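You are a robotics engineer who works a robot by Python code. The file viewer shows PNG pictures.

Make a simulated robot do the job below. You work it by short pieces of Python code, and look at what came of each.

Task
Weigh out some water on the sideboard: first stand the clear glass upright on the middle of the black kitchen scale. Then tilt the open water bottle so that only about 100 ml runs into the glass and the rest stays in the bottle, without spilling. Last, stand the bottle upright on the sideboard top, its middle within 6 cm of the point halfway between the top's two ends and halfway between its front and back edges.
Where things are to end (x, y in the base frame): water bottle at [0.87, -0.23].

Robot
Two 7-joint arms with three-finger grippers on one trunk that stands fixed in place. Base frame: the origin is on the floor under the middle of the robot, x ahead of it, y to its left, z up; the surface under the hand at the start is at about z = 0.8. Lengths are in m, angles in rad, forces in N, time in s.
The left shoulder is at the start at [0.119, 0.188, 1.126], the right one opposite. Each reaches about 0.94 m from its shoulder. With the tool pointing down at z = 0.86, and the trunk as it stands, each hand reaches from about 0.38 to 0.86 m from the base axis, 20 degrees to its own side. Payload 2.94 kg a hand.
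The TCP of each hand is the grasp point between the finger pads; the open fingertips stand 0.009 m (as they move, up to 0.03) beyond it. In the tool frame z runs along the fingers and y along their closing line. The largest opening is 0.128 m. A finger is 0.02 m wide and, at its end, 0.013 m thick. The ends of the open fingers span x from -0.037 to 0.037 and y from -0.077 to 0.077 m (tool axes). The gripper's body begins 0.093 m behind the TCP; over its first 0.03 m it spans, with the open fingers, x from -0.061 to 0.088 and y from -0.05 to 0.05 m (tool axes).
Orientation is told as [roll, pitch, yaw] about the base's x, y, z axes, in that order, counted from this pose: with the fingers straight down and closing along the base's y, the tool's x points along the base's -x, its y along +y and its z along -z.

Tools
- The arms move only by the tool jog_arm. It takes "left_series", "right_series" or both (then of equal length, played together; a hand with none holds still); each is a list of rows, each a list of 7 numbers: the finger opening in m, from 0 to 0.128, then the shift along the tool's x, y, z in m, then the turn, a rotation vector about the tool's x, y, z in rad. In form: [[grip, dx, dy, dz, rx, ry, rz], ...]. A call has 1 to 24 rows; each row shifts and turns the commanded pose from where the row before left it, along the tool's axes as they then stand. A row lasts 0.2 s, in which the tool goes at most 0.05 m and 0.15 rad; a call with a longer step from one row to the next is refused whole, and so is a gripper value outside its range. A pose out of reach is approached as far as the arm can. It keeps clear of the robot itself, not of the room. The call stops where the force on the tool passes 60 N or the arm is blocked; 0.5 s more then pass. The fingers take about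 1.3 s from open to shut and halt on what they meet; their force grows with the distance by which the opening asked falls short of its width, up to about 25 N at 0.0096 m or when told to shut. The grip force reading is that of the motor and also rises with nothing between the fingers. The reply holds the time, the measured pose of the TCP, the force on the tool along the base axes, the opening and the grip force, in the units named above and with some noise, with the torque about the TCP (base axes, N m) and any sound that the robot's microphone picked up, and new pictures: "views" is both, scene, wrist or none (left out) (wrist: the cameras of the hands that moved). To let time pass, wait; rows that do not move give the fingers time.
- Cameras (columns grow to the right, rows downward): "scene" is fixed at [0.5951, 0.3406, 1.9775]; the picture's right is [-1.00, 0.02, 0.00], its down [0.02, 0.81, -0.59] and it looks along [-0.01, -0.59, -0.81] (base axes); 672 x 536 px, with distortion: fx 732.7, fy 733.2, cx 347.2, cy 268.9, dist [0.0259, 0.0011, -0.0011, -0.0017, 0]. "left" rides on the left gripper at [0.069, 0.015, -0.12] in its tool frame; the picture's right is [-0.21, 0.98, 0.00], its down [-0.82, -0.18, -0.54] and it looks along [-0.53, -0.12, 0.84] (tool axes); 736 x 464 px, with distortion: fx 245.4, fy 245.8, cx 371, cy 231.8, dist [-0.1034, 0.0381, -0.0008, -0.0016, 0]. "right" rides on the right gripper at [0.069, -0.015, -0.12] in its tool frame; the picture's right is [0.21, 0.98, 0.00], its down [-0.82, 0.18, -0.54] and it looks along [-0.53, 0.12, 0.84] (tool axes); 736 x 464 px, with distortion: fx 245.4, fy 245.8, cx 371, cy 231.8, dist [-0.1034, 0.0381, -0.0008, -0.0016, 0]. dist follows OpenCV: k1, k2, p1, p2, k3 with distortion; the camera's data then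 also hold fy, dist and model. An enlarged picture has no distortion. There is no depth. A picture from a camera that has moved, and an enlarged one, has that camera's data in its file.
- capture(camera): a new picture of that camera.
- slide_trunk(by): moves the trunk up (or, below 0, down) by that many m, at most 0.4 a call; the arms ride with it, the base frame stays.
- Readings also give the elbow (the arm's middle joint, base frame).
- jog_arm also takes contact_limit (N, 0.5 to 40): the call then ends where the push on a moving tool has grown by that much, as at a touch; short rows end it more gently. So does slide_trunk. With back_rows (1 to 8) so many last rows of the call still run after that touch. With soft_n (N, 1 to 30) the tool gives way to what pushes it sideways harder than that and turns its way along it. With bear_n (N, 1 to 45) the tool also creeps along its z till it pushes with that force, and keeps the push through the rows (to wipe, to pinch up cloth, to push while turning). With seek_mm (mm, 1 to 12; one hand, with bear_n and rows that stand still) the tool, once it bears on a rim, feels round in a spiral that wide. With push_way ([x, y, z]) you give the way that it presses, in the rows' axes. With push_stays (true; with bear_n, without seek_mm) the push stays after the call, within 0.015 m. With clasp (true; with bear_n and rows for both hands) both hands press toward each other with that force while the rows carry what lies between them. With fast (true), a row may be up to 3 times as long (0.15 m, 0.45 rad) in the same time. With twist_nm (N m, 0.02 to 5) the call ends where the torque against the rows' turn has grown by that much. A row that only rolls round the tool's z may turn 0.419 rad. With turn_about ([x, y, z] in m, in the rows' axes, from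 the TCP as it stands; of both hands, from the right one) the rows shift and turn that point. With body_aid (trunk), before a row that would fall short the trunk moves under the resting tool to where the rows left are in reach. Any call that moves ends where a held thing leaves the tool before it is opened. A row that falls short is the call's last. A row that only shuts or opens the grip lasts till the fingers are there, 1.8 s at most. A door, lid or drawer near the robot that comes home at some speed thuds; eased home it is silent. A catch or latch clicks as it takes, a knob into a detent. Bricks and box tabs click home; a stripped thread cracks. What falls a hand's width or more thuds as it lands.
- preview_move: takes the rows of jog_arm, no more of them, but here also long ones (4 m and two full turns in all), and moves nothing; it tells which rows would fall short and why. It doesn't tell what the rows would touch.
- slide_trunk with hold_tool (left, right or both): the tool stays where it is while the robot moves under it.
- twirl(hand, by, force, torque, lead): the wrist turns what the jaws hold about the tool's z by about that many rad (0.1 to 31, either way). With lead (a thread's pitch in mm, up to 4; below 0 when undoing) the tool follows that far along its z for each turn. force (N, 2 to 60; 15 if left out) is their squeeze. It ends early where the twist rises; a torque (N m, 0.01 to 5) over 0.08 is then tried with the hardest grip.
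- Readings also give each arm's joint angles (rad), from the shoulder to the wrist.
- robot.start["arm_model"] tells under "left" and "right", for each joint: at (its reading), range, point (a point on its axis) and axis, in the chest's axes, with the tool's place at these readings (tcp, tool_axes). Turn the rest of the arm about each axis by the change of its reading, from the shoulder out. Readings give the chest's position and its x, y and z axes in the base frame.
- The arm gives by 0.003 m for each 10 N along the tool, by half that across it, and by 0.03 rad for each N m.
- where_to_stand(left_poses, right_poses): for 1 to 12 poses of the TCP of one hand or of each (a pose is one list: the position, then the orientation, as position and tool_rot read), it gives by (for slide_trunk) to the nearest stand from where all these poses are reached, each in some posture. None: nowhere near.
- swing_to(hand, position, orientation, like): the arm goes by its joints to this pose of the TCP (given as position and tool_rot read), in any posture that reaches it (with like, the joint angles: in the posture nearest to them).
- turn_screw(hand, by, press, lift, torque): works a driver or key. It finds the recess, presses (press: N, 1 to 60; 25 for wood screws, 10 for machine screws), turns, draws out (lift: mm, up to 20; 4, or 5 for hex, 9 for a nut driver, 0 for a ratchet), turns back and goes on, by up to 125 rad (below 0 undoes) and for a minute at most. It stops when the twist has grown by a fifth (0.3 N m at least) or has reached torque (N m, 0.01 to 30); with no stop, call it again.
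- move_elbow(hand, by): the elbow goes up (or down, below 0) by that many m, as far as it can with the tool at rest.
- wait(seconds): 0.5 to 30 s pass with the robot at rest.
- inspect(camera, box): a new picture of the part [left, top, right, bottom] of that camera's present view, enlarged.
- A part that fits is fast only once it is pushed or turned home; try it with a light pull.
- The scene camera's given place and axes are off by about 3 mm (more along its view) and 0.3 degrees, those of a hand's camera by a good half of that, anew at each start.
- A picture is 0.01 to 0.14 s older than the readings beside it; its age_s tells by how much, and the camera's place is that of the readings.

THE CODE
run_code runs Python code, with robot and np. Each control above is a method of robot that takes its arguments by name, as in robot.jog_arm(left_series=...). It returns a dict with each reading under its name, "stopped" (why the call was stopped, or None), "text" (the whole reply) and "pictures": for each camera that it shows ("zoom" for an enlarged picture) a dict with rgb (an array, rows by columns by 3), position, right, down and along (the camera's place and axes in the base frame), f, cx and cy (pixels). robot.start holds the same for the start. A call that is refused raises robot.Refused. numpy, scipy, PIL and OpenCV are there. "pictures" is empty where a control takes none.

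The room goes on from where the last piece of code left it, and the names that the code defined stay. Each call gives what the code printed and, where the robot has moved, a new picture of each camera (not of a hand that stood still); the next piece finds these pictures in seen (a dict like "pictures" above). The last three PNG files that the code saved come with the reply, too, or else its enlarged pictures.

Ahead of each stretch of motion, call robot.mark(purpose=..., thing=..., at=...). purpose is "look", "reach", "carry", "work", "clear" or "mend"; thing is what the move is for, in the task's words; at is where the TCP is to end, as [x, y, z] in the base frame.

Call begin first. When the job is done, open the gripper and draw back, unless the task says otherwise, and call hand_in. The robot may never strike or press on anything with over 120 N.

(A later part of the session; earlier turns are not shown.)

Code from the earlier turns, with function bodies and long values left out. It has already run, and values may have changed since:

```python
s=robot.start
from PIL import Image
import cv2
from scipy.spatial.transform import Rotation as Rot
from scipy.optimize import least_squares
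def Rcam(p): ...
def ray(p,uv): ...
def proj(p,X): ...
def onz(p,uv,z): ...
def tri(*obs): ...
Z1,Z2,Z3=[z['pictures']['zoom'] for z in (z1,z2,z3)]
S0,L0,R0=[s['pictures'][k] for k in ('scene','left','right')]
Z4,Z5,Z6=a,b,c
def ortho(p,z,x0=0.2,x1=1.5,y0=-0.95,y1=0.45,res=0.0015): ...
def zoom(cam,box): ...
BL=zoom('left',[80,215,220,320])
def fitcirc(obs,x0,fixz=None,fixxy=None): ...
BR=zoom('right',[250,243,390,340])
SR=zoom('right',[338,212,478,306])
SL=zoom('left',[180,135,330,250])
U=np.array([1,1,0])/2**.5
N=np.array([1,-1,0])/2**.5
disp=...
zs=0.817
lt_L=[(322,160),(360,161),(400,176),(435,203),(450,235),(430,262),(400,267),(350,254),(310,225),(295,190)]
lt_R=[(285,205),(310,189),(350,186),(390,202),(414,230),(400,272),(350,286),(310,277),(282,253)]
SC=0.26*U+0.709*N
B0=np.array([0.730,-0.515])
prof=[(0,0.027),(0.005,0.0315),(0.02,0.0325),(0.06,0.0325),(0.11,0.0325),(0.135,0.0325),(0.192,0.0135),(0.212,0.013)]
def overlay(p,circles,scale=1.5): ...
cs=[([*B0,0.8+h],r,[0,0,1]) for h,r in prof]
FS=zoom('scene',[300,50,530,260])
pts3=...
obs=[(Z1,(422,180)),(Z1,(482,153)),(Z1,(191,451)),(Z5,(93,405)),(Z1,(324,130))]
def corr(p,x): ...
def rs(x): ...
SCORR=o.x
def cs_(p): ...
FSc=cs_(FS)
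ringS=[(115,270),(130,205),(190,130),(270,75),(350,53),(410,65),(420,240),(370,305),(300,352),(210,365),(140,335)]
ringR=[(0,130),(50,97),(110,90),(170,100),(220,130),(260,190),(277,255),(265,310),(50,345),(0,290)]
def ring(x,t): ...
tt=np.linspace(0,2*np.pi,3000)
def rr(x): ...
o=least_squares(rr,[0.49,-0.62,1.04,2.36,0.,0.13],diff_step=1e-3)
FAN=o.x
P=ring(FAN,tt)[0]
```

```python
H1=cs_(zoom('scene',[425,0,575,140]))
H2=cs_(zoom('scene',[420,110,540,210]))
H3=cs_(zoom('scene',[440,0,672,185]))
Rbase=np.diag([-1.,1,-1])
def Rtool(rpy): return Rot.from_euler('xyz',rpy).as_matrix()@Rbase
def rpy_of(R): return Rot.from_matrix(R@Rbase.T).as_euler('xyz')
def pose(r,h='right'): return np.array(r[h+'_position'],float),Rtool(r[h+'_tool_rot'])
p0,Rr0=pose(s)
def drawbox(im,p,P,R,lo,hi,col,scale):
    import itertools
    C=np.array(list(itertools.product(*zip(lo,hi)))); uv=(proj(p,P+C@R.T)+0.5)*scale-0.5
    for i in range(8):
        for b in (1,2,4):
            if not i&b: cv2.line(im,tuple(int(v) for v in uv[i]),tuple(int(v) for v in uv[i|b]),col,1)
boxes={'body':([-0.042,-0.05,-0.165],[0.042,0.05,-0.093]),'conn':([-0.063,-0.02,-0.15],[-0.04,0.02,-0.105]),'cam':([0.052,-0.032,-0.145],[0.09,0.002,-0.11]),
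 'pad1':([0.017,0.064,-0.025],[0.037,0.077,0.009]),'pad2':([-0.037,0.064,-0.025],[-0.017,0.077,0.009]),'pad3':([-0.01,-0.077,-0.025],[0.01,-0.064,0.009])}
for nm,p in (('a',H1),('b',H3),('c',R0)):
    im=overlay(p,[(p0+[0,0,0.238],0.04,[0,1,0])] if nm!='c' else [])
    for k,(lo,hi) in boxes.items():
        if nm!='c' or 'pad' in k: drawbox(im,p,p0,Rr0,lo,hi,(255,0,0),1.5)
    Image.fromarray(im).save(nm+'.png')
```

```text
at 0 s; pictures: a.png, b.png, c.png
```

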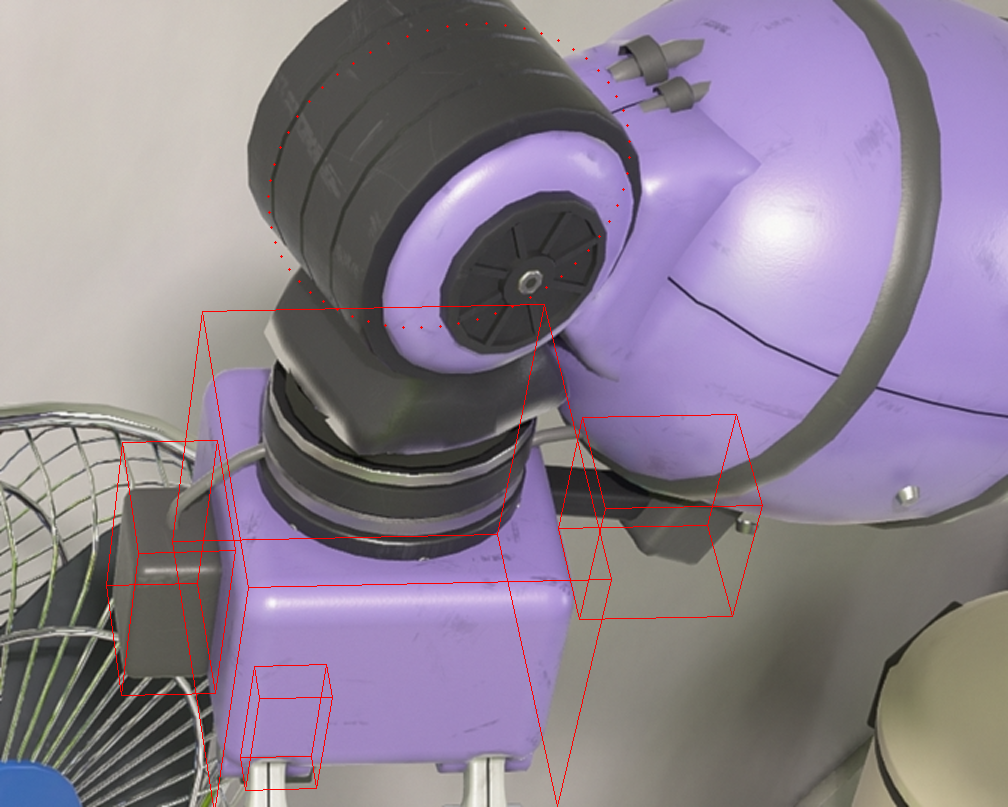

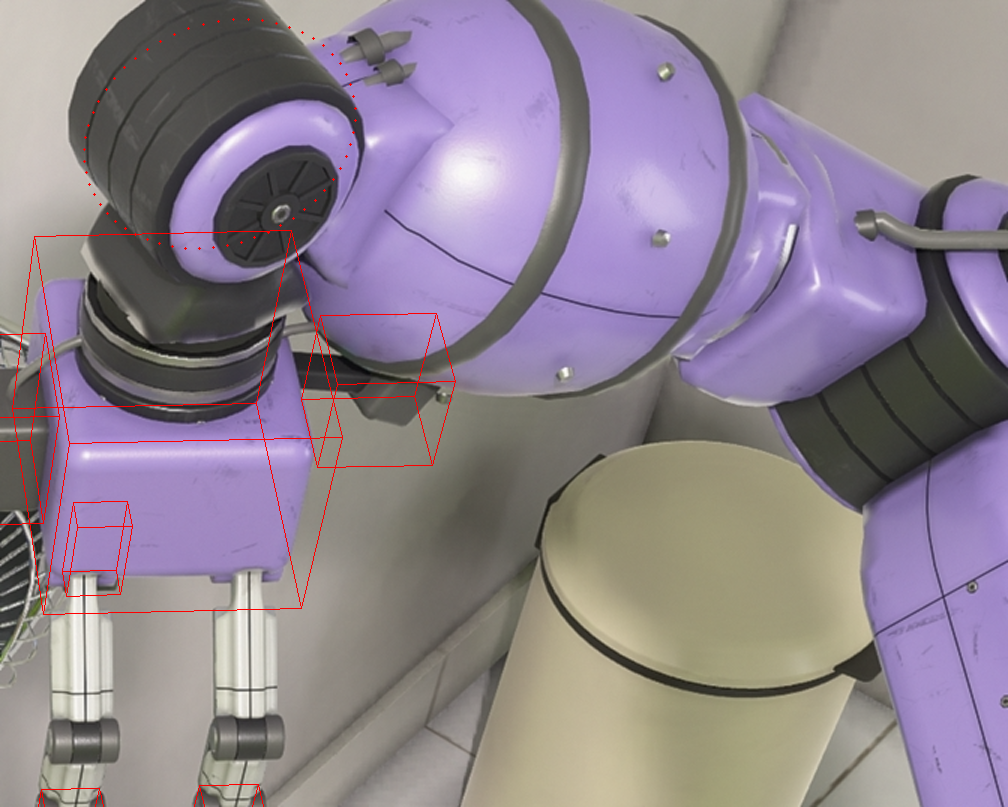

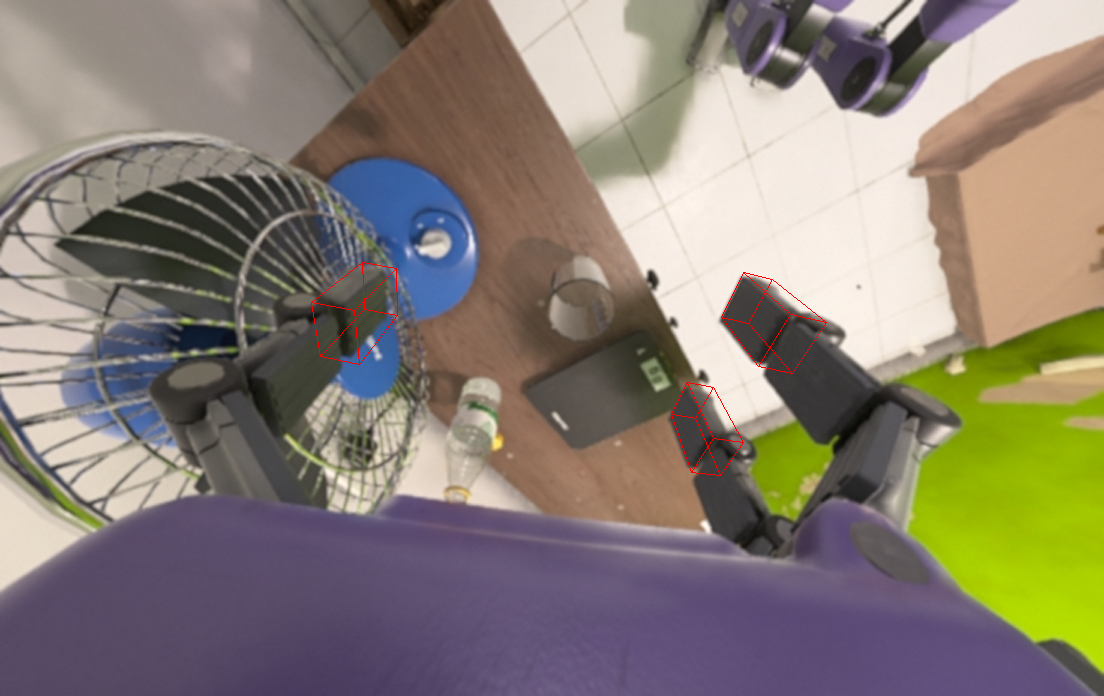

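```python
AM=s['arm_model']; D=np.radians
def chest(r): return np.array(r['chest position']),np.array(r['chest axes']).T
def fk(q,ch,h='right'):
    m=AM[h];R=np.eye(3);t=np.zeros(3);pts=[];axs=[]
    for i in range(7):
        a=np.array(m['axis'][i]);a/=np.linalg.norm(a);p=np.array(m['point'][i])
        pts.append(R@p+t);axs.append(R@a)
        Ri=Rot.from_rotvec(a*(q[i]-m['at'][i])).as_matrix()
        t=R@(p-Ri@p)+t;R=R@Ri
    cp,cR=ch
    return cp+cR@(R@np.array(m['tcp'])+t),cR@R@np.array(m['tool_axes']).T,cp+np.array(pts)@cR.T,np.array(axs)@cR.T
CH=chest(s);q0=np.array(s['right_joint angles']);print(fk(q0,CH))
lim=np.array(AM['right']['range'])
def ik(P,R,q,ch,it=40):
    q=q.copy()
    for _ in range(it):
        p,Rc,pts,axs=fk(q,ch)
        e=np.r_[P-p,0.3*Rot.from_matrix(R@Rc.T).as_rotvec()]
        if np.linalg.norm(e)<2e-4:break
        J=np.vstack([np.cross(axs,p-pts).T,0.3*axs.T])
        dq=J.T@np.linalg.solve(J@J.T+1e-4*np.eye(6),e)
        bad=((q+dq)<lim[:,0])|((q+dq)>lim[:,1])
        if bad.any():
            J[:,bad]=0;dq=J.T@np.linalg.solve(J@J.T+1e-4*np.eye(6),e)
        q=np.clip(q+dq*min(1,0.2/np.abs(dq).max()),lim[:,0],lim[:,1])
    return q,np.linalg.norm(e)
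def Rside(head,pitch):
    z=np.array([np.cos(D(head))*np.cos(D(pitch)),np.sin(D(head))*np.cos(D(pitch)),-np.sin(D(pitch))])
    y=np.array([np.sin(D(head)),-np.cos(D(head)),0]);return np.array([np.cross(y,z),y,z]).T
def boxpts(lo,hi,st=0.012):
    g=[np.linspace(a,b,max(2,int((b-a)/st)+1)) for a,b in zip(lo,hi)];return np.array(np.meshgrid(*g)).reshape(3,-1).T
def handpts(w):
    tip=0.03-0.021*(w/0.128)**2.5
    P=[boxpts([-0.041,-0.04,-0.163],[0.041,0.04,-0.093]),boxpts([-0.062,-0.02,-0.15],[-0.04,0.02,-0.105]),boxpts([0.04,-0.029,-0.147],[0.089,0.0,-0.112])]
    P=np.vstack(P);P=np.c_[P,np.zeros(len(P))];F=[]
    for x,sg in((0.027,1),(-0.027,1),(0,-1)):
        for f in np.linspace(0,1,6):
            F.append([x,sg*(0.033*(1-f)+f*(w/2+0.018)),-0.09*(1-f)+f*(tip-0.04),0.015])
        for z in (0.006,0.018,0.03): F.append([x,sg*(w/2+0.0065),tip-z,0.0065]);F.append([x+0.005,sg*(w/2+0.0065),tip-z,0.0065]);F.append([x-0.005,sg*(w/2+0.0065),tip-z,0.0065])
    W=[[0,0,-0.175,0.035],[0,0,-0.2,0.04],[0,0,-0.238,0.054]]
    return np.vstack([P,W]),np.array(F)
def sd_cyl(P,c,r,z0,z1):
    a=np.hypot(P[:,0]-c[0],P[:,1]-c[1])-r;b=np.maximum(z0-P[:,2],P[:,2]-z1)
    return np.hypot(np.maximum(a,0),np.maximum(b,0))+np.minimum(np.maximum(a,b),0)
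_,fa,fe1,fe2=ring(FAN,tt[:2]);th=np.linspace(0,2*np.pi,80)
FP=np.vstack([FAN[:3]+fa*h+r*(np.outer(np.cos(th),fe1)+np.outer(np.sin(th),fe2)) for r,h in[(0.12,-0.04),(0.134,-0.015),(0.136,0),(0.132,0.018),(0.12,0.032),(0.1,0.04),(0.08,0.044),(0.06,0.046),(0.04,0.047),(0.02,0.047)]])
from scipy.spatial import cKDTree
FT=cKDTree(FP)
def sd_box(P,lo,hi):
    Q=np.c_[P@U,P@N,P[:,2]];d=np.maximum(np.array(lo)-Q,Q-np.array(hi));return np.linalg.norm(np.maximum(d,0),axis=1)+np.minimum(d.max(1),0)
pl,Rl=pose(s,'left');hb,hf=handpts(0.128);LH=np.vstack([hb,hf]);LHp=pl+LH[:,:3]@Rl.T;LT=cKDTree(LHp)
def clear(S,glass=None,bottle=None):
    P=S[:,:3];r=S[:,3];o={}
    o['fan']=min((FT.query(P)[0]-r).min(),(sd_cyl(P,(0.512,-0.655),0.108,0.8,0.86)-r).min())
    o['tab']=(sd_box(P,[-0.25,0.56,0],[1.15,1,0.8])-r).min()
    o['scale']=(sd_box(P,[0.175,0.6,0],[0.345,0.82,0.818])-r).min()
    o['wall']=(0.94-P@N-r).min()
    d,i=LT.query(P);o['left']=(d-r-LH[i,3]).min()
    if glass is not None:o['glass']=(sd_cyl(P,glass,0.0405,glass[2],glass[2]+0.09)-r).min()
    if bottle is not None:o['bottle']=min((sd_cyl(P,bottle,rr_,0.8,0.8+hh)-r).min() for rr_,hh in((0.0325,0.14),(0.027,0.16),(0.021,0.178),(0.016,0.211)))
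    return o
def armS(q,ch):
    p,R,pts,axs=fk(q,ch);S=[]
    for f,r in((0,0.05),(0.25,0.062),(0.5,0.07),(0.65,0.065)):S.append([*(pts[4]*(1-f)+pts[5]*f),r])
    S.append([*pts[3],0.065])
    for f in(0.25,0.5,0.75):S.append([*(pts[3]*(1-f)+pts[2]*f),0.065])
    return np.array(S)
def W_(S,P,R): return np.c_[P+S[:,:3]@R.T,S[:,3]]
fmt=lambda o:' '.join('%s %d'%(k,v*1000) for k,v in o.items())
G1=np.array([SC[0],SC[1],0.818]);G0=np.array([0.5087,-0.4095,0.8])
for pitch in(0,10,20,25,30):
  for head in(-35,-40,-45,-50,-55,-60,-65,-70):
    R=Rside(head,pitch);P=np.array([*B0,0.89])-0.008*R[:,2]
    hb,hf=handpts(0.1)
    print(pitch,head,fmt(clear(W_(np.vstack([hb,hf]),P,R),G1)),'| back',fmt(clear(W_(np.vstack([hb,hf]),P-0.06*R[:,2],R),G1)))
```

```text
(array([ 0.3934, -0.4634,  1.1497]), array([[-0.9999, -0.0012, -0.0008],
       [-0.0013,  1.    , -0.0017],
       [ 0.0008, -0.0017, -0.9999]]), array([[ 0.0863, -0.125 ,  1.1054],
       [ 0.0765, -0.1947,  1.1247],
       [ 0.0766, -0.3002,  1.1529],
       [ 0.1038, -0.5422,  1.234 ],
       [ 0.2002, -0.5365,  1.2906],
       [ 0.3936, -0.463 ,  1.3877],
       [ 0.3935, -0.4632,  1.3327]]), array([[ 0.1636, -0.9553,  0.2462],
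       [ 0.0563,  0.2582,  0.9644],
       [ 0.0008, -0.966 ,  0.2586],
       [-0.5036,  0.223 ,  0.8346],
       [ 0.8463,  0.3213,  0.4248],
       [ 0.3544, -0.9351,  0.0012],
       [-0.0008, -0.0017, -1.    ]]))
0 -35 fan 62 tab 28 scale 24 wall 38 left 317 glass 55 | back fan 49 tab 28 scale 33 wall 97 left 304 glass 33
0 -40 fan 62 tab 28 scale 16 wall 43 left 303 glass 42 | back fan 56 tab 28 scale 20 wall 103 left 286 glass 26
0 -45 fan 63 tab 28 scale 10 wall 48 left 291 glass 27 | back fan 65 tab 28 scale 10 wall 108 left 270 glass 17
0 -50 fan 66 tab 28 scale 10 wall 43 left 280 glass 12 | back fan 74 tab 28 scale 10 wall 103 left 256 glass 8
0 -55 fan 68 tab 28 scale 10 wall 38 left 271 glass -1 | back fan 83 tab 28 scale 10 wall 97 left 244 glass -3
0 -60 fan 72 tab 28 scale 10 wall 34 left 264 glass -18 | back fan 93 tab 28 scale 10 wall 91 left 235 glass -20
0 -65 fan 76 tab 28 scale 10 wall 29 left 260 glass -36 | back fan 102 tab 28 scale 10 wall 85 left 229 glass -34
0 -70 fan 80 tab 28 scale 10 wall 25 left 257 glass -54 | back fan 111 tab 28 scale 10 wall 79 left 226 glass -38
10 -35 fan 60 tab 48 scale 39 wall 33 left 291 glass 55 | back fan 51 tab 58 scale 53 wall 91 left 270 glass 33
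10 -40 fan 62 tab 48 scale 33 wall 38 left 276 glass 41 | back fan 59 tab 58 scale 45 wall 96 left 250 glass 27
10 -45 fan 63 tab 48 scale 30 wall 42 left 263 glass 27 | back fan 68 tab 58 scale 41 wall 102 left 232 glass 19
10 -50 fan 66 tab 48 scale 30 wall 42 left 252 glass 12 | back fan 76 tab 58 scale 40 wall 101 left 216 glass 10
10 -55 fan 69 tab 48 scale 30 wall 37 left 242 glass -2 | back fan 84 tab 58 scale 40 wall 96 left 203 glass -3
10 -60 fan 73 tab 48 scale 30 wall 33 left 234 glass -13 | back fan 91 tab 58 scale 40 wall 90 left 193 glass -20
10 -65 fan 78 tab 48 scale 30 wall 28 left 229 glass -21 | back fan 99 tab 58 scale 40 wall 84 left 186 glass -25
10 -70 fan 83 tab 48 scale 30 wall 24 left 227 glass -28 | back fan 108 tab 58 scale 40 wall 77 left 182 glass -33
20 -35 fan 60 tab 51 scale 58 wall 28 left 272 glass 55 | back fan 53 tab 72 scale 79 wall 83 left 244 glass 39
20 -40 fan 62 tab 51 scale 54 wall 32 left 257 glass 41 | back fan 58 tab 72 scale 75 wall 89 left 224 glass 35
20 -45 fan 64 tab 51 scale 52 wall 37 left 243 glass 27 | back fan 62 tab 72 scale 72 wall 94 left 205 glass 27
20 -50 fan 67 tab 51 scale 52 wall 42 left 232 glass 12 | back fan 68 tab 72 scale 72 wall 98 left 188 glass 12
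20 -55 fan 70 tab 51 scale 52 wall 37 left 222 glass 1 | back fan 74 tab 72 scale 72 wall 92 left 174 glass 2
20 -60 fan 75 tab 51 scale 52 wall 32 left 214 glass -2 | back fan 81 tab 72 scale 72 wall 87 left 163 glass -1
20 -65 fan 79 tab 51 scale 52 wall 28 left 209 glass -4 | back fan 89 tab 72 scale 72 wall 81 left 155 glass -13
20 -70 fan 85 tab 51 scale 52 wall 23 left 206 glass -8 | back fan 97 tab 72 scale 70 wall 74 left 151 glass -17
25 -35 fan 61 tab 52 scale 68 wall 25 left 265 glass 55 | back fan 51 tab 77 scale 84 wall 79 left 236 glass 44
25 -40 fan 62 tab 52 scale 65 wall 30 left 251 glass 43 | back fan 55 tab 77 scale 84 wall 84 left 215 glass 42
25 -45 fan 64 tab 52 scale 63 wall 35 left 237 glass 30 | back fan 59 tab 77 scale 84 wall 89 left 196 glass 30
25 -50 fan 68 tab 52 scale 63 wall 40 left 226 glass 19 | back fan 64 tab 77 scale 85 wall 94 left 179 glass 19
25 -55 fan 71 tab 52 scale 63 wall 37 left 216 glass 12 | back fan 70 tab 77 scale 86 wall 90 left 165 glass 13
25 -60 fan 76 tab 52 scale 63 wall 32 left 208 glass 6 | back fan 77 tab 77 scale 83 wall 84 left 154 glass 0
25 -65 fan 80 tab 52 scale 63 wall 27 left 203 glass -3 | back fan 84 tab 77 scale 79 wall 78 left 146 glass -1
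25 -70 fan 86 tab 52 scale 63 wall 23 left 200 glass -7 | back fan 91 tab 77 scale 74 wall 72 left 142 glass -1
30 -35 fan 61 tab 53 scale 74 wall 23 left 261 glass 58 | back fan 49 tab 83 scale 88 wall 74 left 230 glass 49
30 -40 fan 63 tab 53 scale 76 wall 28 left 247 glass 47 | back fan 53 tab 83 scale 88 wall 80 left 210 glass 48
30 -45 fan 65 tab 53 scale 74 wall 33 left 234 glass 37 | back fan 57 tab 83 scale 89 wall 85 left 192 glass 39
30 -50 fan 68 tab 53 scale 74 wall 38 left 223 glass 29 | back fan 61 tab 83 scale 90 wall 89 left 175 glass 31
30 -55 fan 72 tab 53 scale 74 wall 36 left 213 glass 20 | back fan 66 tab 83 scale 91 wall 88 left 162 glass 22
30 -60 fan 77 tab 53 scale 74 wall 32 left 206 glass 10 | back fan 72 tab 83 scale 87 wall 82 left 150 glass 14
30 -65 fan 81 tab 53 scale 74 wall 27 left 201 glass 7 | back fan 79 tab 83 scale 83 wall 76 left 142 glass 14
30 -70 fan 85 tab 53 scale 74 wall 23 left 198 glass 5 | back fan 86 tab 83 scale 79 wall 70 left 139 glass 14
at 0 s; pictures: none, as the robot has not moved
```

```python
from scipy.spatial.transform import Slerp
Rz=lambda d:Rot.from_euler('z',d,degrees=True).as_matrix()
def Rdown(yaw): return Rz(yaw)@Rbase
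def lerp(A,B,f):
    return (A[0]*(1-f)+B[0]*f, Rot.from_rotvec(Rot.from_matrix(B[1]@A[1].T).as_rotvec()*f).as_matrix()@A[1], A[2]*(1-f)+B[2]*f)
def dense(W,blend=0.5,n=30):
    W=[(np.array(p,float),R,g) for p,R,g in W];out=[W[0]];cur=W[0]
    bl=blend if hasattr(blend,'__len__') else [blend]*(len(W)-2)
    for i in range(1,len(W)-1):
        b=bl[i-1];b=b if hasattr(b,'__len__') else (b,b)
        A=lerp(W[i],W[i-1],b[0]);B=lerp(W[i],W[i+1],b[1])
        out+=[lerp(cur,A,f) for f in np.linspace(0,1,n)[1:]]
        out+=[lerp(lerp(A,W[i],f),lerp(W[i],B,f),f) for f in np.linspace(0,1,n)[1:]];cur=B
    out+=[lerp(cur,W[-1],f) for f in np.linspace(0,1,n)[1:]];return out
def timed(Dn,v=0.035,w=0.12,ein=2.5,eout=3):
    c=np.r_[0,np.cumsum([max(np.linalg.norm(b[0]-a[0])/v,Rot.from_matrix(b[1]@a[1].T).magnitude()/w)+1e-9 for a,b in zip(Dn,Dn[1:])])]
    n=max(1,int(c[-1]))
    while True:
        k=np.arange(n)+0.5;sp=np.minimum(1,np.minimum(k/max(ein,1e-6),(n-k)/max(eout,1e-6)))
        if sp.sum()>=c[-1]:break
        n+=1
    out=[]
    for x in np.cumsum(sp)/sp.sum()*c[-1]:
        i=min(np.searchsorted(c,x,side='right')-1,len(Dn)-2);out.append(lerp(Dn[i],Dn[i+1],min(1,(x-c[i])/(c[i+1]-c[i]))))
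    return out
def torows(P,R,T):
    rows=[]
    for p,r,g in T:
        rows.append([float(np.clip(g,0,0.128)),*map(float,R.T@(p-P)),*map(float,Rot.from_matrix(R.T@r).as_rotvec())]);P,R=p,r
    return rows
def sim(T,q,ch,glass=None,bottle=None,held=None,verbose=False,fing=True):
    m={};worst=0;mq=0
    for p,R,g in T:
        q2,e=ik(p,R,q,ch);mq=max(mq,np.abs(q2-q).max());q=q2;worst=max(worst,e)
        hb,hf=handpts(g);S=np.vstack([W_(hb,p,R),armS(q,ch)]+([W_(hf,p,R)] if fing else [])+([W_(held,p,R)] if held is not None else []))
        o=clear(S,glass,bottle)
        for k in o:m[k]=min(m.get(k,9),o[k])
        if verbose:print(p,np.round(q,2),fmt(o))
    print(len(T),'rows err %.4f dq %.2f'%(worst,mq),np.round(q,2),'elb',np.round(fk(q,ch)[2][3],2),fmt(m));return q
def bottleS(c,ax):
    return np.array([[*(c+ax*h),r] for h,r in[(0.03,0.0325),(0.05,.0325),(0.07,.0325),(0.09,.0325),(0.11,.0325),(0.128,.0325),(0.15,0.026),(0.17,0.02),(0.192,0.016),(0.2,0.014)]])
def plan(camup,pitch,head,hp,hf_,yaw1,yaw2):
    flip=np.eye(3) if camup else np.diag([-1.,-1,1])
    q=q0
    g=np.array([*G0[:2],0.875]);g1=np.array([*G1[:2],0.893]);up=np.array([0,0,1.])
    q=sim(timed(dense([(p0,Rr0,.128),(g+0.1*up,Rdown(yaw1),.115),(g,Rdown(yaw1),.115)])),q,CH,G0,B0)
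    q=sim(timed(dense([(g,Rdown(yaw1),.075),(g+0.06*up,Rdown(yaw1),.075),(g1+0.045*up,Rdown(yaw2),.075),(g1,Rdown(yaw2),.075)])),q,CH,None,B0)
    R=Rside(head,pitch)@flip;P=np.array([*B0,0.888])-0.008*R[:,2]
    q=sim(timed(dense([(g1,Rdown(yaw2),.11),(g1+0.1*up,Rdown(yaw2),.11),(P-0.12*R[:,2]+0.04*up,R,.11),(P,R,.11)])),q,CH,G1,B0)
    cb=R.T@(np.array([*B0,0.8])-P);ab=R.T@up;held=bottleS(cb,ab)
    def bp(mouth,h,t):
        Rr=Rz(h)@Rot.from_euler('x',-t,degrees=True).as_matrix()@Rside(0,pitch)@flip
        return (np.array(mouth)-Rr@(cb+0.21*ab),Rr,.065)
    M=np.array([*G1[:2],0.945]);lf=Rz(hp)@[0,1,0]
    W=[(P,R,.065),(P+0.05*up,R,.065),bp(M-0.02*lf+0.02*up,hp,62),bp(M-0.01*lf,hp,88)]
    q=sim(timed(dense(W)),q,CH,G1,None,held)
    W=[W[3],W[2],bp([0.74,-0.42,1.15],hf_,0),bp([0.87,-0.23,1.15],hf_,0),bp([0.87,-0.23,1.01],hf_,0)]
    q=sim(timed(dense(W)),q,CH,G1,None,held)
print('cam below');plan(False,18,-30,-15,-25,-15,-30)
print('cam up');plan(True,10,-30,-15,-25,60,130)
```

```text
cam below
12 rows err 0.0001 dq 0.08 [-1.15  1.98  1.54  1.81  1.74 -1.29  0.73] elb [ 0.21 -0.53  1.2 ] fan 50 tab 60 scale 52 wall 227 left 240 glass 16 bottle 153
11 rows err 0.0001 dq 0.13 [-1.07  2.53  1.61  1.15  1.77 -1.45  0.91] elb [ 0.36 -0.42  1.17] fan 64 tab 56 scale 50 wall 165 left 157 bottle 118
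18 rows err 0.0001 dq 0.22 [-1.15  2.22  1.16  1.65  0.07 -0.95  2.18] elb [ 0.28 -0.5   1.17] fan 38 tab 40 scale 39 wall 34 left 135 glass 14 bottle 22
17 rows err 0.0001 dq 0.13 [-0.96  2.26  0.89  2.02 -0.13 -1.55  0.82] elb [ 0.29 -0.49  1.19] fan 58 tab 4 scale 34 wall 27 left 255 glass 16
24 rows err 0.0941 dq 0.23 [-1.15  2.53  1.45  1.61  0.25 -1.    1.91] elb [ 0.36 -0.42  1.14] fan 60 tab -2 scale 38 wall 94 left 32 glass 8
cam up
14 rows err 0.0000 dq 0.10 [-1.15  1.98  1.54  1.81  1.74 -1.29 -0.58] elb [ 0.21 -0.53  1.2 ] fan 40 tab 60 scale 90 wall 202 left 240 glass 17 bottle 122
15 rows err 0.0001 dq 0.14 [-1.09  2.53  1.65  1.15  1.75 -1.46 -1.88] elb [ 0.36 -0.42  1.16] fan 56 tab 56 scale 50 wall 139 left 157 bottle 94
19 rows err 0.0001 dq 0.20 [-1.15  2.28  1.07  1.64 -0.11 -1.07 -0.78] elb [ 0.29 -0.49  1.16] fan 32 tab 46 scale 45 wall 30 left 117 glass 14 bottle 22
17 rows err 0.0001 dq 0.13 [-0.91  2.19  0.79  2.04 -0.29 -1.42 -2.27] elb [ 0.27 -0.5   1.19] fan 58 tab 4 scale 34 wall 26 left 271 glass 16
24 rows err 0.0956 dq 0.25 [-1.15  2.56  1.39  1.61  0.09 -1.06 -1.11] elb [ 0.37 -0.41  1.14] fan 60 tab -2 scale 44 wall 94 left 49 glass 17
at 0 s; pictures: none, as the robot has not moved
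```

```python
up=np.array([0,0,1.])
def keyposes(camup,pitch,head,hp,hf_,yaw1,yaw2):
    flip=np.eye(3) if camup else np.diag([-1.,-1,1])
    g=np.array([*G0[:2],0.875]);g1=np.array([*G1[:2],0.893])
    R=Rside(head,pitch)@flip;P=np.array([*B0,0.888])-0.008*R[:,2]
    cb=R.T@(np.array([*B0,0.8])-P);ab=R.T@up
    def bp(mouth,h,t):
        Rr=Rz(h)@Rot.from_euler('x',-t,degrees=True).as_matrix()@Rside(0,pitch)@flip
        return (np.array(mouth)-Rr@(cb+0.21*ab),Rr,.065)
    M=np.array([*G1[:2],0.945]);lf=Rz(hp)@[0,1,0]
    return [(g+0.1*up,Rdown(yaw1),.115),(g,Rdown(yaw1),.115),(g+0.06*up,Rdown(yaw1),.115),(g1,Rdown(yaw2),.075),(g1+0.1*up,Rdown(yaw2),.11),(P-0.12*R[:,2]+0.04*up,R,.11),(P,R,.11),(P+0.05*up,R,.065),bp(M-0.02*lf+0.02*up,hp,62),bp(M-0.01*lf,hp,90),bp(M-0.02*lf+0.02*up,hp,62),bp([0.74,-0.42,1.15],hf_,0),bp([0.87,-0.23,1.15],hf_,0),bp([0.87,-0.23,1.01],hf_,0)]
K=keyposes(False,18,-30,-15,-25,-15,-30)
print(robot.preview_move(right_series=torows(p0,Rr0,K))['text'])
print(robot.where_to_stand(right_poses=[[*map(float,k[0]),*map(float,rpy_of(k[1]))] for k in K[2:]])['text'])
def family(P,R,ch,n=60):
    rng=np.random.default_rng(0);out=[]
    for _ in range(n):
        q,e=ik(P,R,rng.uniform(lim[:,0],lim[:,1]),ch,80)
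        if e<1e-3 and q[5]<0: out.append(q)
    return sorted(out,key=lambda q:q[0])
for i in (0,3,6,9,13):
    print('pose',i,K[i][0])
    for q in family(K[i][0],K[i][1],CH,50): print('  ',np.round(q,2),np.round(fk(q,CH)[2][3],2))
```

```text
right hand would fall short: row 13, 14 (row 13: joint 2 at its end (1 is at the shoulder); short by 0.07 m and 0.0 rad; another posture of the arm reaches the last pose; with body_aid the robot looks for a place from which the rows are in reach)
by: 0.0
pose 0 [ 0.5087 -0.4095  0.975 ]
code10:26: RuntimeWarning: divide by zero encountered in scalar divide
  q=np.clip(q+dq*min(1,0.2/np.abs(dq).max()),lim[:,0],lim[:,1])
   [-1.13  1.95  1.79  1.78  1.81 -1.55  0.72] [ 0.19 -0.53  1.21]
   [-0.98  1.95  1.63  1.78  1.82 -1.55  0.72] [ 0.19 -0.53  1.21]
   [-0.97  1.95  1.63  1.78  1.82 -1.55  0.72] [ 0.19 -0.53  1.21]
   [ 0.5   2.13  0.    1.83  2.04 -1.34  0.64] [ 0.19 -0.5   1.28]
   [ 1.33  1.9  -0.65  1.88  1.85 -1.56  0.73] [ 0.2  -0.53  1.21]
   [ 1.75  1.91 -1.08  1.9   1.84 -1.55  0.73] [ 0.19 -0.53  1.21]
   [ 2.47  0.14  1.82  1.9  -1.81 -1.54 -1.24] [ 0.45 -0.08  1.22]
   [ 2.92  1.91 -2.28  1.89  1.8  -1.53  0.72] [ 0.19 -0.53  1.22]
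pose 3 [ 0.6852 -0.3175  0.893 ]
   [-0.86  2.55  1.25  1.16  1.98 -1.33  0.87] [ 0.37 -0.4   1.2 ]
   [-0.85  2.55  1.23  1.16  1.99 -1.32  0.87] [ 0.37 -0.4   1.2 ]
   [ 1.57  1.18 -0.66  1.36  1.34 -1.81  1.  ] [ 0.38 -0.44  1.06]
   [ 1.67  1.25 -0.87  1.37  1.47 -1.7   1.01] [ 0.38 -0.45  1.09]
   [ 2.12  1.34 -1.61  1.38  1.8  -1.4   1.  ] [ 0.38 -0.44  1.18]
   [ 2.31  0.07  1.91  1.37 -1.65 -1.52 -0.42] [ 0.46 -0.06  1.15]
   [ 2.54  1.23 -2.32  1.37  2.16 -1.13  0.87] [ 0.38 -0.4   1.26]
   [ 2.59  1.2  -2.43  1.36  2.23 -1.08  0.84] [ 0.39 -0.39  1.27]
pose 6 [ 0.7234 -0.5112  0.8905]
   [-1.13  2.23  1.13  1.65  0.07 -0.94  2.19] [ 0.28 -0.5   1.17]
   [-1.1   2.23  1.1   1.65  0.07 -0.94  2.2 ] [ 0.28 -0.49  1.17]
   [-0.62  2.43  0.39  1.68  0.12 -0.92  2.57] [ 0.32 -0.44  1.23]
   [ 0.7   1.05  0.02  1.77 -0.01 -1.01  1.09] [ 0.21 -0.49  0.91]
   [ 0.7   1.    0.06  1.77 -0.02 -1.01  1.03] [ 0.21 -0.48  0.9 ]
   [ 0.76  1.35 -0.3   1.78  0.03 -1.01  1.47] [ 0.22 -0.53  1.  ]
   [ 0.79  1.4  -0.37  1.78  0.03 -1.01  1.53] [ 0.22 -0.53  1.02]
   [ 1.23  1.61 -1.04  1.8   0.05 -1.    1.89] [ 0.25 -0.53  1.11]
   [ 1.37  1.63 -1.21  1.8   0.04 -1.    1.95] [ 0.26 -0.53  1.12]
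   [ 2.09  1.61 -2.1   1.8   0.02 -0.99  2.22] [ 0.29 -0.51  1.18]
   [ 2.33  0.27  2.43  1.79  0.05 -0.91 -2.12] [ 0.48 -0.13  1.16]
pose 9 [ 0.6443 -0.4406  0.945 ]
   [-1.13  2.22  1.09  2.02 -0.18 -1.54  0.72] [ 0.28 -0.5   1.17]
   [-0.55  2.5   0.33  2.04  0.05 -1.57  1.11] [ 0.34 -0.42  1.24]
   [-0.52  2.56  0.26  2.05  0.08 -1.57  1.17] [ 0.35 -0.4   1.25]
   [ 0.55  1.01 -0.05  2.12 -0.51 -1.22 -0.23] [ 0.16 -0.49  0.89]
   [ 0.56  0.7   0.14  2.12 -0.53 -1.05 -0.55] [ 0.15 -0.41  0.81]
   [ 0.59  0.58  0.21  2.12 -0.53 -0.99 -0.68] [ 0.15 -0.38  0.79]
   [ 0.62  0.44  0.3   2.12 -0.51 -0.91 -0.85] [ 0.16 -0.34  0.77]
   [ 1.71 -0.37  1.72  2.15  0.46 -0.81 -3.  ] [0.36 0.01 0.93]
   [ 2.11 -0.22  2.2   2.15  0.57 -1.02  2.83] [0.42 0.01 1.04]
   [ 2.16  1.58 -2.26  2.14 -0.21 -1.61  0.77] [ 0.3  -0.5   1.19]
   [ 2.24 -0.12  2.37  2.14  0.57 -1.11  2.67] [ 0.44 -0.01  1.09]
   [ 2.36  0.02  2.52  2.13  0.56 -1.21  2.49] [ 0.45 -0.04  1.14]
pose 13 [ 0.8631 -0.2268  0.8905]
   [ 1.26  0.5  -0.27  1.44 -0.4  -1.17  0.98] [ 0.37 -0.28  0.86]
   [ 1.26  0.06  0.28  1.44 -0.68 -0.92  0.52] [ 0.35 -0.14  0.83]
   [ 1.27  0.05  0.3   1.44 -0.69 -0.92  0.5 ] [ 0.35 -0.14  0.83]
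   [ 1.39  0.76 -0.66  1.45 -0.18 -1.26  1.29] [ 0.4  -0.34  0.93]
   [ 2.05  0.97 -1.82  1.46  0.3  -1.22  2.02] [ 0.45 -0.34  1.13]
   [ 2.21 -0.34  2.09  1.45  0.04 -0.24 -1.6 ] [0.39 0.05 1.07]
   [ 2.27  0.88 -2.21  1.45  0.45 -1.13  2.25] [ 0.46 -0.3   1.18]
   [ 2.31  0.85 -2.29  1.45  0.48 -1.11  2.3 ] [ 0.46 -0.29  1.19]
at 0 s; pictures: scene
```

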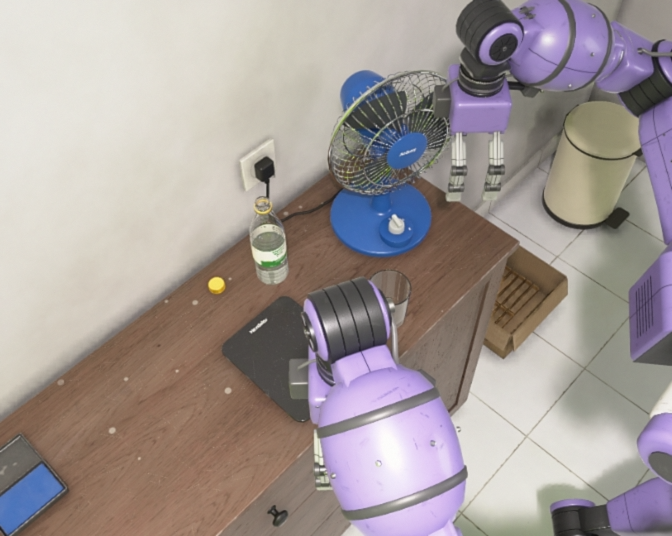

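```python
import warnings; warnings.filterwarnings('ignore')
for tgt,seed in [([0.5087,-0.4095,0.98],[0.8,1.6,0.,1.87,1.6,-1.85,0.8]),([0.5087,-0.4095,0.98],[0.6,1.6,0.2,1.87,1.6,-1.85,0.8]),([0.5087,-0.4095,0.96],[0.8,1.5,0.,1.87,1.5,-1.85,0.8]),([0.5087,-0.4095,0.96],[1.1,1.6,-0.3,1.87,1.6,-1.8,0.8])]:
    tgt=np.array(tgt);qt,e=ik(tgt,Rdown(-15),np.array(seed),CH);print(np.round(qt,3),e)
    for f in np.linspace(0,1,9):
        q=q0+(qt-q0)*f;p,R,pts,_=fk(q,CH);hb,hf=handpts(0.128)
        S=np.vstack([W_(hb,p,R),W_(hf,p,R),armS(q,CH)]);print('   ',np.round(p,3),np.round(rpy_of(R),2),np.round(pts[3],2),fmt(clear(S,G0,B0)))
```

```text
[ 0.86   1.63   0.066  1.849  1.674 -1.865  0.787] 5.470867791283864e-05
    [ 0.393 -0.463  1.15 ] [-0.  0.  0.] [ 0.1  -0.54  1.23] fan 58 tab 340 scale 356 wall 261 left 288 glass 253 bottle 333
    [ 0.397 -0.473  1.126] [ 0.01 -0.   -0.07] [ 0.1  -0.55  1.21] fan 45 tab 315 scale 336 wall 256 left 295 glass 229 bottle 313
    [ 0.404 -0.479  1.1  ] [ 0.02 -0.   -0.13] [ 0.11 -0.55  1.19] fan 35 tab 288 scale 312 wall 251 left 299 glass 203 bottle 293
    [ 0.415 -0.479  1.073] [ 0.04  0.   -0.18] [ 0.11 -0.56  1.17] fan 29 tab 261 scale 286 wall 242 left 299 glass 176 bottle 273
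    [ 0.429 -0.473  1.048] [ 0.05  0.01 -0.22] [ 0.13 -0.56  1.15] fan 27 tab 235 scale 257 wall 234 left 296 glass 151 bottle 254
    [ 0.447 -0.463  1.025] [ 0.05  0.01 -0.24] [ 0.14 -0.56  1.14] fan 31 tab 211 scale 227 wall 228 left 295 glass 128 bottle 236
    [ 0.467 -0.448  1.005] [ 0.04  0.01 -0.26] [ 0.17 -0.55  1.13] fan 36 tab 192 scale 198 wall 224 left 283 glass 108 bottle 215
    [ 0.488 -0.43   0.99 ] [ 0.03  0.01 -0.26] [ 0.19 -0.55  1.12] fan 45 tab 178 scale 173 wall 224 left 268 glass 92 bottle 195
    [ 0.509 -0.41   0.98 ] [-0.   -0.   -0.26] [ 0.22 -0.54  1.12] fan 56 tab 170 scale 154 wall 227 left 242 glass 85 bottle 180
[ 0.857  1.644  0.058  1.849  1.683 -1.851  0.785] 0.0001990983857009752
    [ 0.393 -0.463  1.15 ] [-0.  0.  0.] [ 0.1  -0.54  1.23] fan 58 tab 340 scale 356 wall 261 left 288 glass 253 bottle 333
    [ 0.397 -0.472  1.125] [ 0.01 -0.   -0.07] [ 0.1  -0.55  1.21] fan 45 tab 314 scale 335 wall 256 left 294 glass 229 bottle 313
    [ 0.405 -0.477  1.099] [ 0.03 -0.   -0.13] [ 0.11 -0.55  1.19] fan 35 tab 287 scale 311 wall 250 left 297 glass 202 bottle 293
    [ 0.416 -0.477  1.073] [ 0.04  0.   -0.18] [ 0.11 -0.56  1.17] fan 30 tab 260 scale 284 wall 242 left 297 glass 176 bottle 272
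    [ 0.431 -0.471  1.048] [ 0.05  0.01 -0.21] [ 0.13 -0.56  1.16] fan 28 tab 234 scale 255 wall 234 left 293 glass 151 bottle 254
    [ 0.448 -0.46   1.025] [ 0.05  0.01 -0.24] [ 0.15 -0.56  1.14] fan 31 tab 211 scale 226 wall 228 left 292 glass 128 bottle 236
    [ 0.468 -0.446  1.005] [ 0.04  0.01 -0.25] [ 0.17 -0.55  1.13] fan 37 tab 192 scale 197 wall 225 left 280 glass 108 bottle 215
    [ 0.488 -0.428  0.99 ] [ 0.03  0.01 -0.26] [ 0.19 -0.55  1.12] fan 45 tab 179 scale 173 wall 224 left 266 glass 92 bottle 195
    [ 0.509 -0.409  0.98 ] [-0.   -0.   -0.26] [ 0.21 -0.54  1.12] fan 56 tab 170 scale 155 wall 227 left 242 glass 85 bottle 180
[ 0.827  1.558  0.103  1.864  1.608 -1.89   0.789] 4.591265461524366e-05
    [ 0.393 -0.463  1.15 ] [-0.  0.  0.] [ 0.1  -0.54  1.23] fan 58 tab 340 scale 356 wall 261 left 288 glass 253 bottle 333
    [ 0.394 -0.478  1.126] [ 0.   -0.01 -0.08] [ 0.1  -0.55  1.21] fan 44 tab 316 scale 338 wall 255 left 300 glass 229 bottle 314
    [ 0.398 -0.487  1.099] [ 0.01 -0.01 -0.15] [ 0.1  -0.55  1.19] fan 33 tab 289 scale 316 wall 250 left 308 glass 202 bottle 294
    [ 0.407 -0.49   1.071] [ 0.02 -0.   -0.21] [ 0.1  -0.56  1.17] fan 25 tab 259 scale 290 wall 241 left 313 glass 173 bottle 273
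    [ 0.421 -0.487  1.042] [ 0.04  0.   -0.25] [ 0.12 -0.56  1.14] fan 21 tab 229 scale 259 wall 231 left 313 glass 144 bottle 254
    [ 0.439 -0.476  1.015] [ 0.04  0.01 -0.27] [ 0.14 -0.56  1.12] fan 23 tab 202 scale 225 wall 224 left 313 glass 117 bottle 233
    [ 0.461 -0.459  0.991] [ 0.04  0.01 -0.28] [ 0.16 -0.56  1.11] fan 30 tab 178 scale 190 wall 221 left 300 glass 93 bottle 212
    [ 0.484 -0.436  0.972] [ 0.03  0.01 -0.28] [ 0.19 -0.55  1.1 ] fan 41 tab 161 scale 159 wall 222 left 279 glass 74 bottle 190
    [ 0.509 -0.41   0.96 ] [-0.   -0.   -0.26] [ 0.22 -0.54  1.09] fan 57 tab 150 scale 135 wall 227 left 240 glass 66 bottle 173
[ 0.84   1.817 -0.124  1.864  1.79  -1.614  0.753] 8.396404070848904e-05
    [ 0.393 -0.463  1.15 ] [-0.  0.  0.] [ 0.1  -0.54  1.23] fan 58 tab 340 scale 356 wall 261 left 288 glass 253 bottle 333
    [ 0.407 -0.462  1.117] [ 0.03  0.   -0.04] [ 0.11 -0.55  1.21] fan 46 tab 305 scale 322 wall 254 left 281 glass 221 bottle 308
    [ 0.422 -0.456  1.086] [ 0.05  0.01 -0.08] [ 0.12 -0.55  1.2 ] fan 41 tab 272 scale 288 wall 249 left 273 glass 189 bottle 285
    [ 0.439 -0.448  1.057] [ 0.06  0.02 -0.11] [ 0.13 -0.55  1.19] fan 41 tab 243 scale 255 wall 245 left 266 glass 161 bottle 263
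    [ 0.455 -0.437  1.031] [ 0.06  0.02 -0.14] [ 0.15 -0.55  1.18] fan 45 tab 217 scale 224 wall 239 left 266 glass 135 bottle 237
    [ 0.471 -0.427  1.009] [ 0.05  0.02 -0.17] [ 0.16 -0.55  1.17] fan 48 tab 195 scale 196 wall 235 left 260 glass 112 bottle 215
    [ 0.485 -0.419  0.99 ] [ 0.04  0.02 -0.19] [ 0.18 -0.55  1.17] fan 51 tab 177 scale 171 wall 232 left 257 glass 93 bottle 197
    [ 0.498 -0.413  0.974] [ 0.02  0.01 -0.23] [ 0.19 -0.54  1.17] fan 55 tab 162 scale 151 wall 229 left 251 glass 79 bottle 183
    [ 0.509 -0.409  0.96 ] [-0.    0.   -0.26] [ 0.2  -0.54  1.18] fan 57 tab 150 scale 135 wall 227 left 240 glass 66 bottle 173
at 0 s; pictures: none, as the robot has not moved
```

```python
tgt=np.array([0.495,-0.402,1.0]);qt,e=ik(tgt,Rdown(-12),np.array([0.9,1.72,0.,1.87,1.75,-1.8,0.75]),CH);print(np.round(qt,3),e)
mn=9
for f in np.linspace(0,1,9):
    q=q0+(qt-q0)*f;p,R,pts,_=fk(q,CH);hb,hf=handpts(0.128)
    o=clear(np.vstack([W_(hb,p,R),W_(hf,p,R),armS(q,CH)]),G0,B0);mn=min(mn,o['fan']);print('   ',np.round(p,3),fmt(o))
if mn>0.035 and qt[1]<1.83:
    robot.mark(purpose='reach',thing='clear glass',at=[0.508,-0.411,0.885])
    r=robot.swing_to(hand='right',position=tgt.tolist(),orientation=rpy_of(Rdown(-12)).tolist(),like=qt.tolist());print(r['text'])
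```

```text
[ 0.774  1.753  0.113  1.88   1.786 -1.79   0.75 ] 8.686526091832697e-05
    [ 0.393 -0.463  1.15 ] fan 58 tab 340 scale 356 wall 261 left 288 glass 253 bottle 333
    [ 0.401 -0.464  1.124] fan 49 tab 313 scale 331 wall 257 left 286 glass 228 bottle 314
    [ 0.411 -0.462  1.099] fan 43 tab 287 scale 305 wall 253 left 281 glass 203 bottle 296
    [ 0.424 -0.456  1.076] fan 42 tab 263 scale 279 wall 251 left 274 glass 179 bottle 279
    [ 0.438 -0.447  1.055] fan 44 tab 242 scale 253 wall 247 left 266 glass 158 bottle 264
    [ 0.452 -0.436  1.037] fan 50 tab 224 scale 228 wall 244 left 264 glass 140 bottle 244
    [ 0.467 -0.424  1.022] fan 53 tab 209 scale 207 wall 242 left 254 glass 124 bottle 226
    [ 0.482 -0.413  1.009] fan 58 tab 198 scale 189 wall 242 left 244 glass 112 bottle 212
    [ 0.495 -0.402  1.   ] fan 65 tab 190 scale 175 wall 242 left 236 glass 103 bottle 202
t: 4.2
left_position: [0.5905, -0.0296, 1.1475]
left_tool_rot: [0.0, -0.001, 0.002]
left_ft_force: [0.2, -0.2, 0.5]
left_wrist_torque: [0.0, 0.0, 0.01]
left_gripper_width: 0.1279
left_grasp_force: 0.1
left_joint angles: [2.367, 0.763, -1.019, 1.377, -1.354, 2.011, -1.906]
left_elbow: [0.4618, 0.2445, 1.2385]
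right_position: [0.4948, -0.4031, 1.0002]
right_tool_rot: [-0.004, 0.003, -0.207]
right_ft_force: [-1.0, 0.1, 0.9]
right_wrist_torque: [0.01, -0.02, 0.0]
right_gripper_width: 0.1278
right_grasp_force: 0.1
right_joint angles: [0.784, 1.763, 0.098, 1.881, 1.792, -1.784, 0.747]
right_elbow: [0.1991, -0.5466, 1.1623]
trunk travel left (down, up): [-0.32, 0.227]
chest position: [0.07, 0.0007, 1.116]
chest axes: [[0.8327, -0.0001, -0.5537], [0.0, 1.0, -0.0001], [0.5537, 0.0001, 0.8327]]
at 4 s; pictures: scene, right
```

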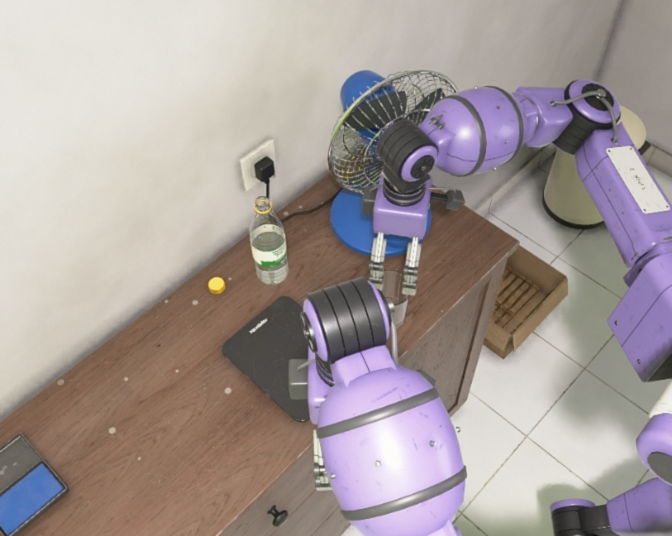

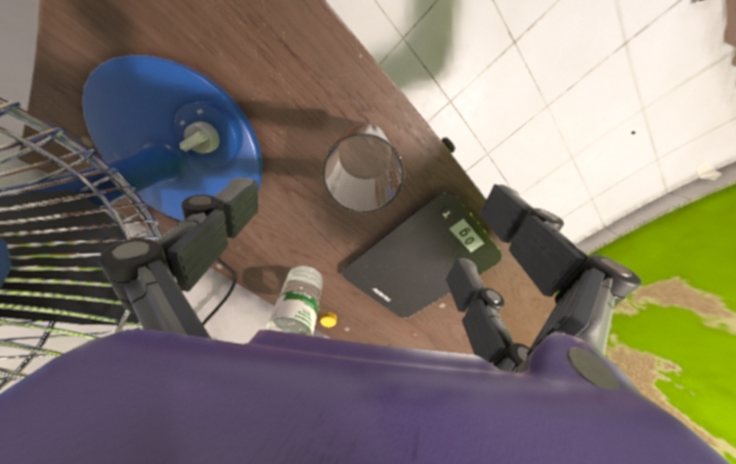

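```python
g=zoom('right',[290,115,440,220])
Image.fromarray(overlay(g,[([*G0[:2],0.89],0.0403,up),([*G0[:2],0.8],0.0353,up)])).save('a.png')
p1,R1=pose(r)
print(robot.preview_move(right_series=torows(p1,R1,K[1:]))['text'])
```

```text
right hand would fall short: row 4 (row 4: the arm would meet the robot's body; short by 0.05 m and 0.0 rad; another posture of the arm reaches the last pose; with body_aid the robot looks for a place from which the rows are in reach)
at 4 s; pictures: scene, a.png
```

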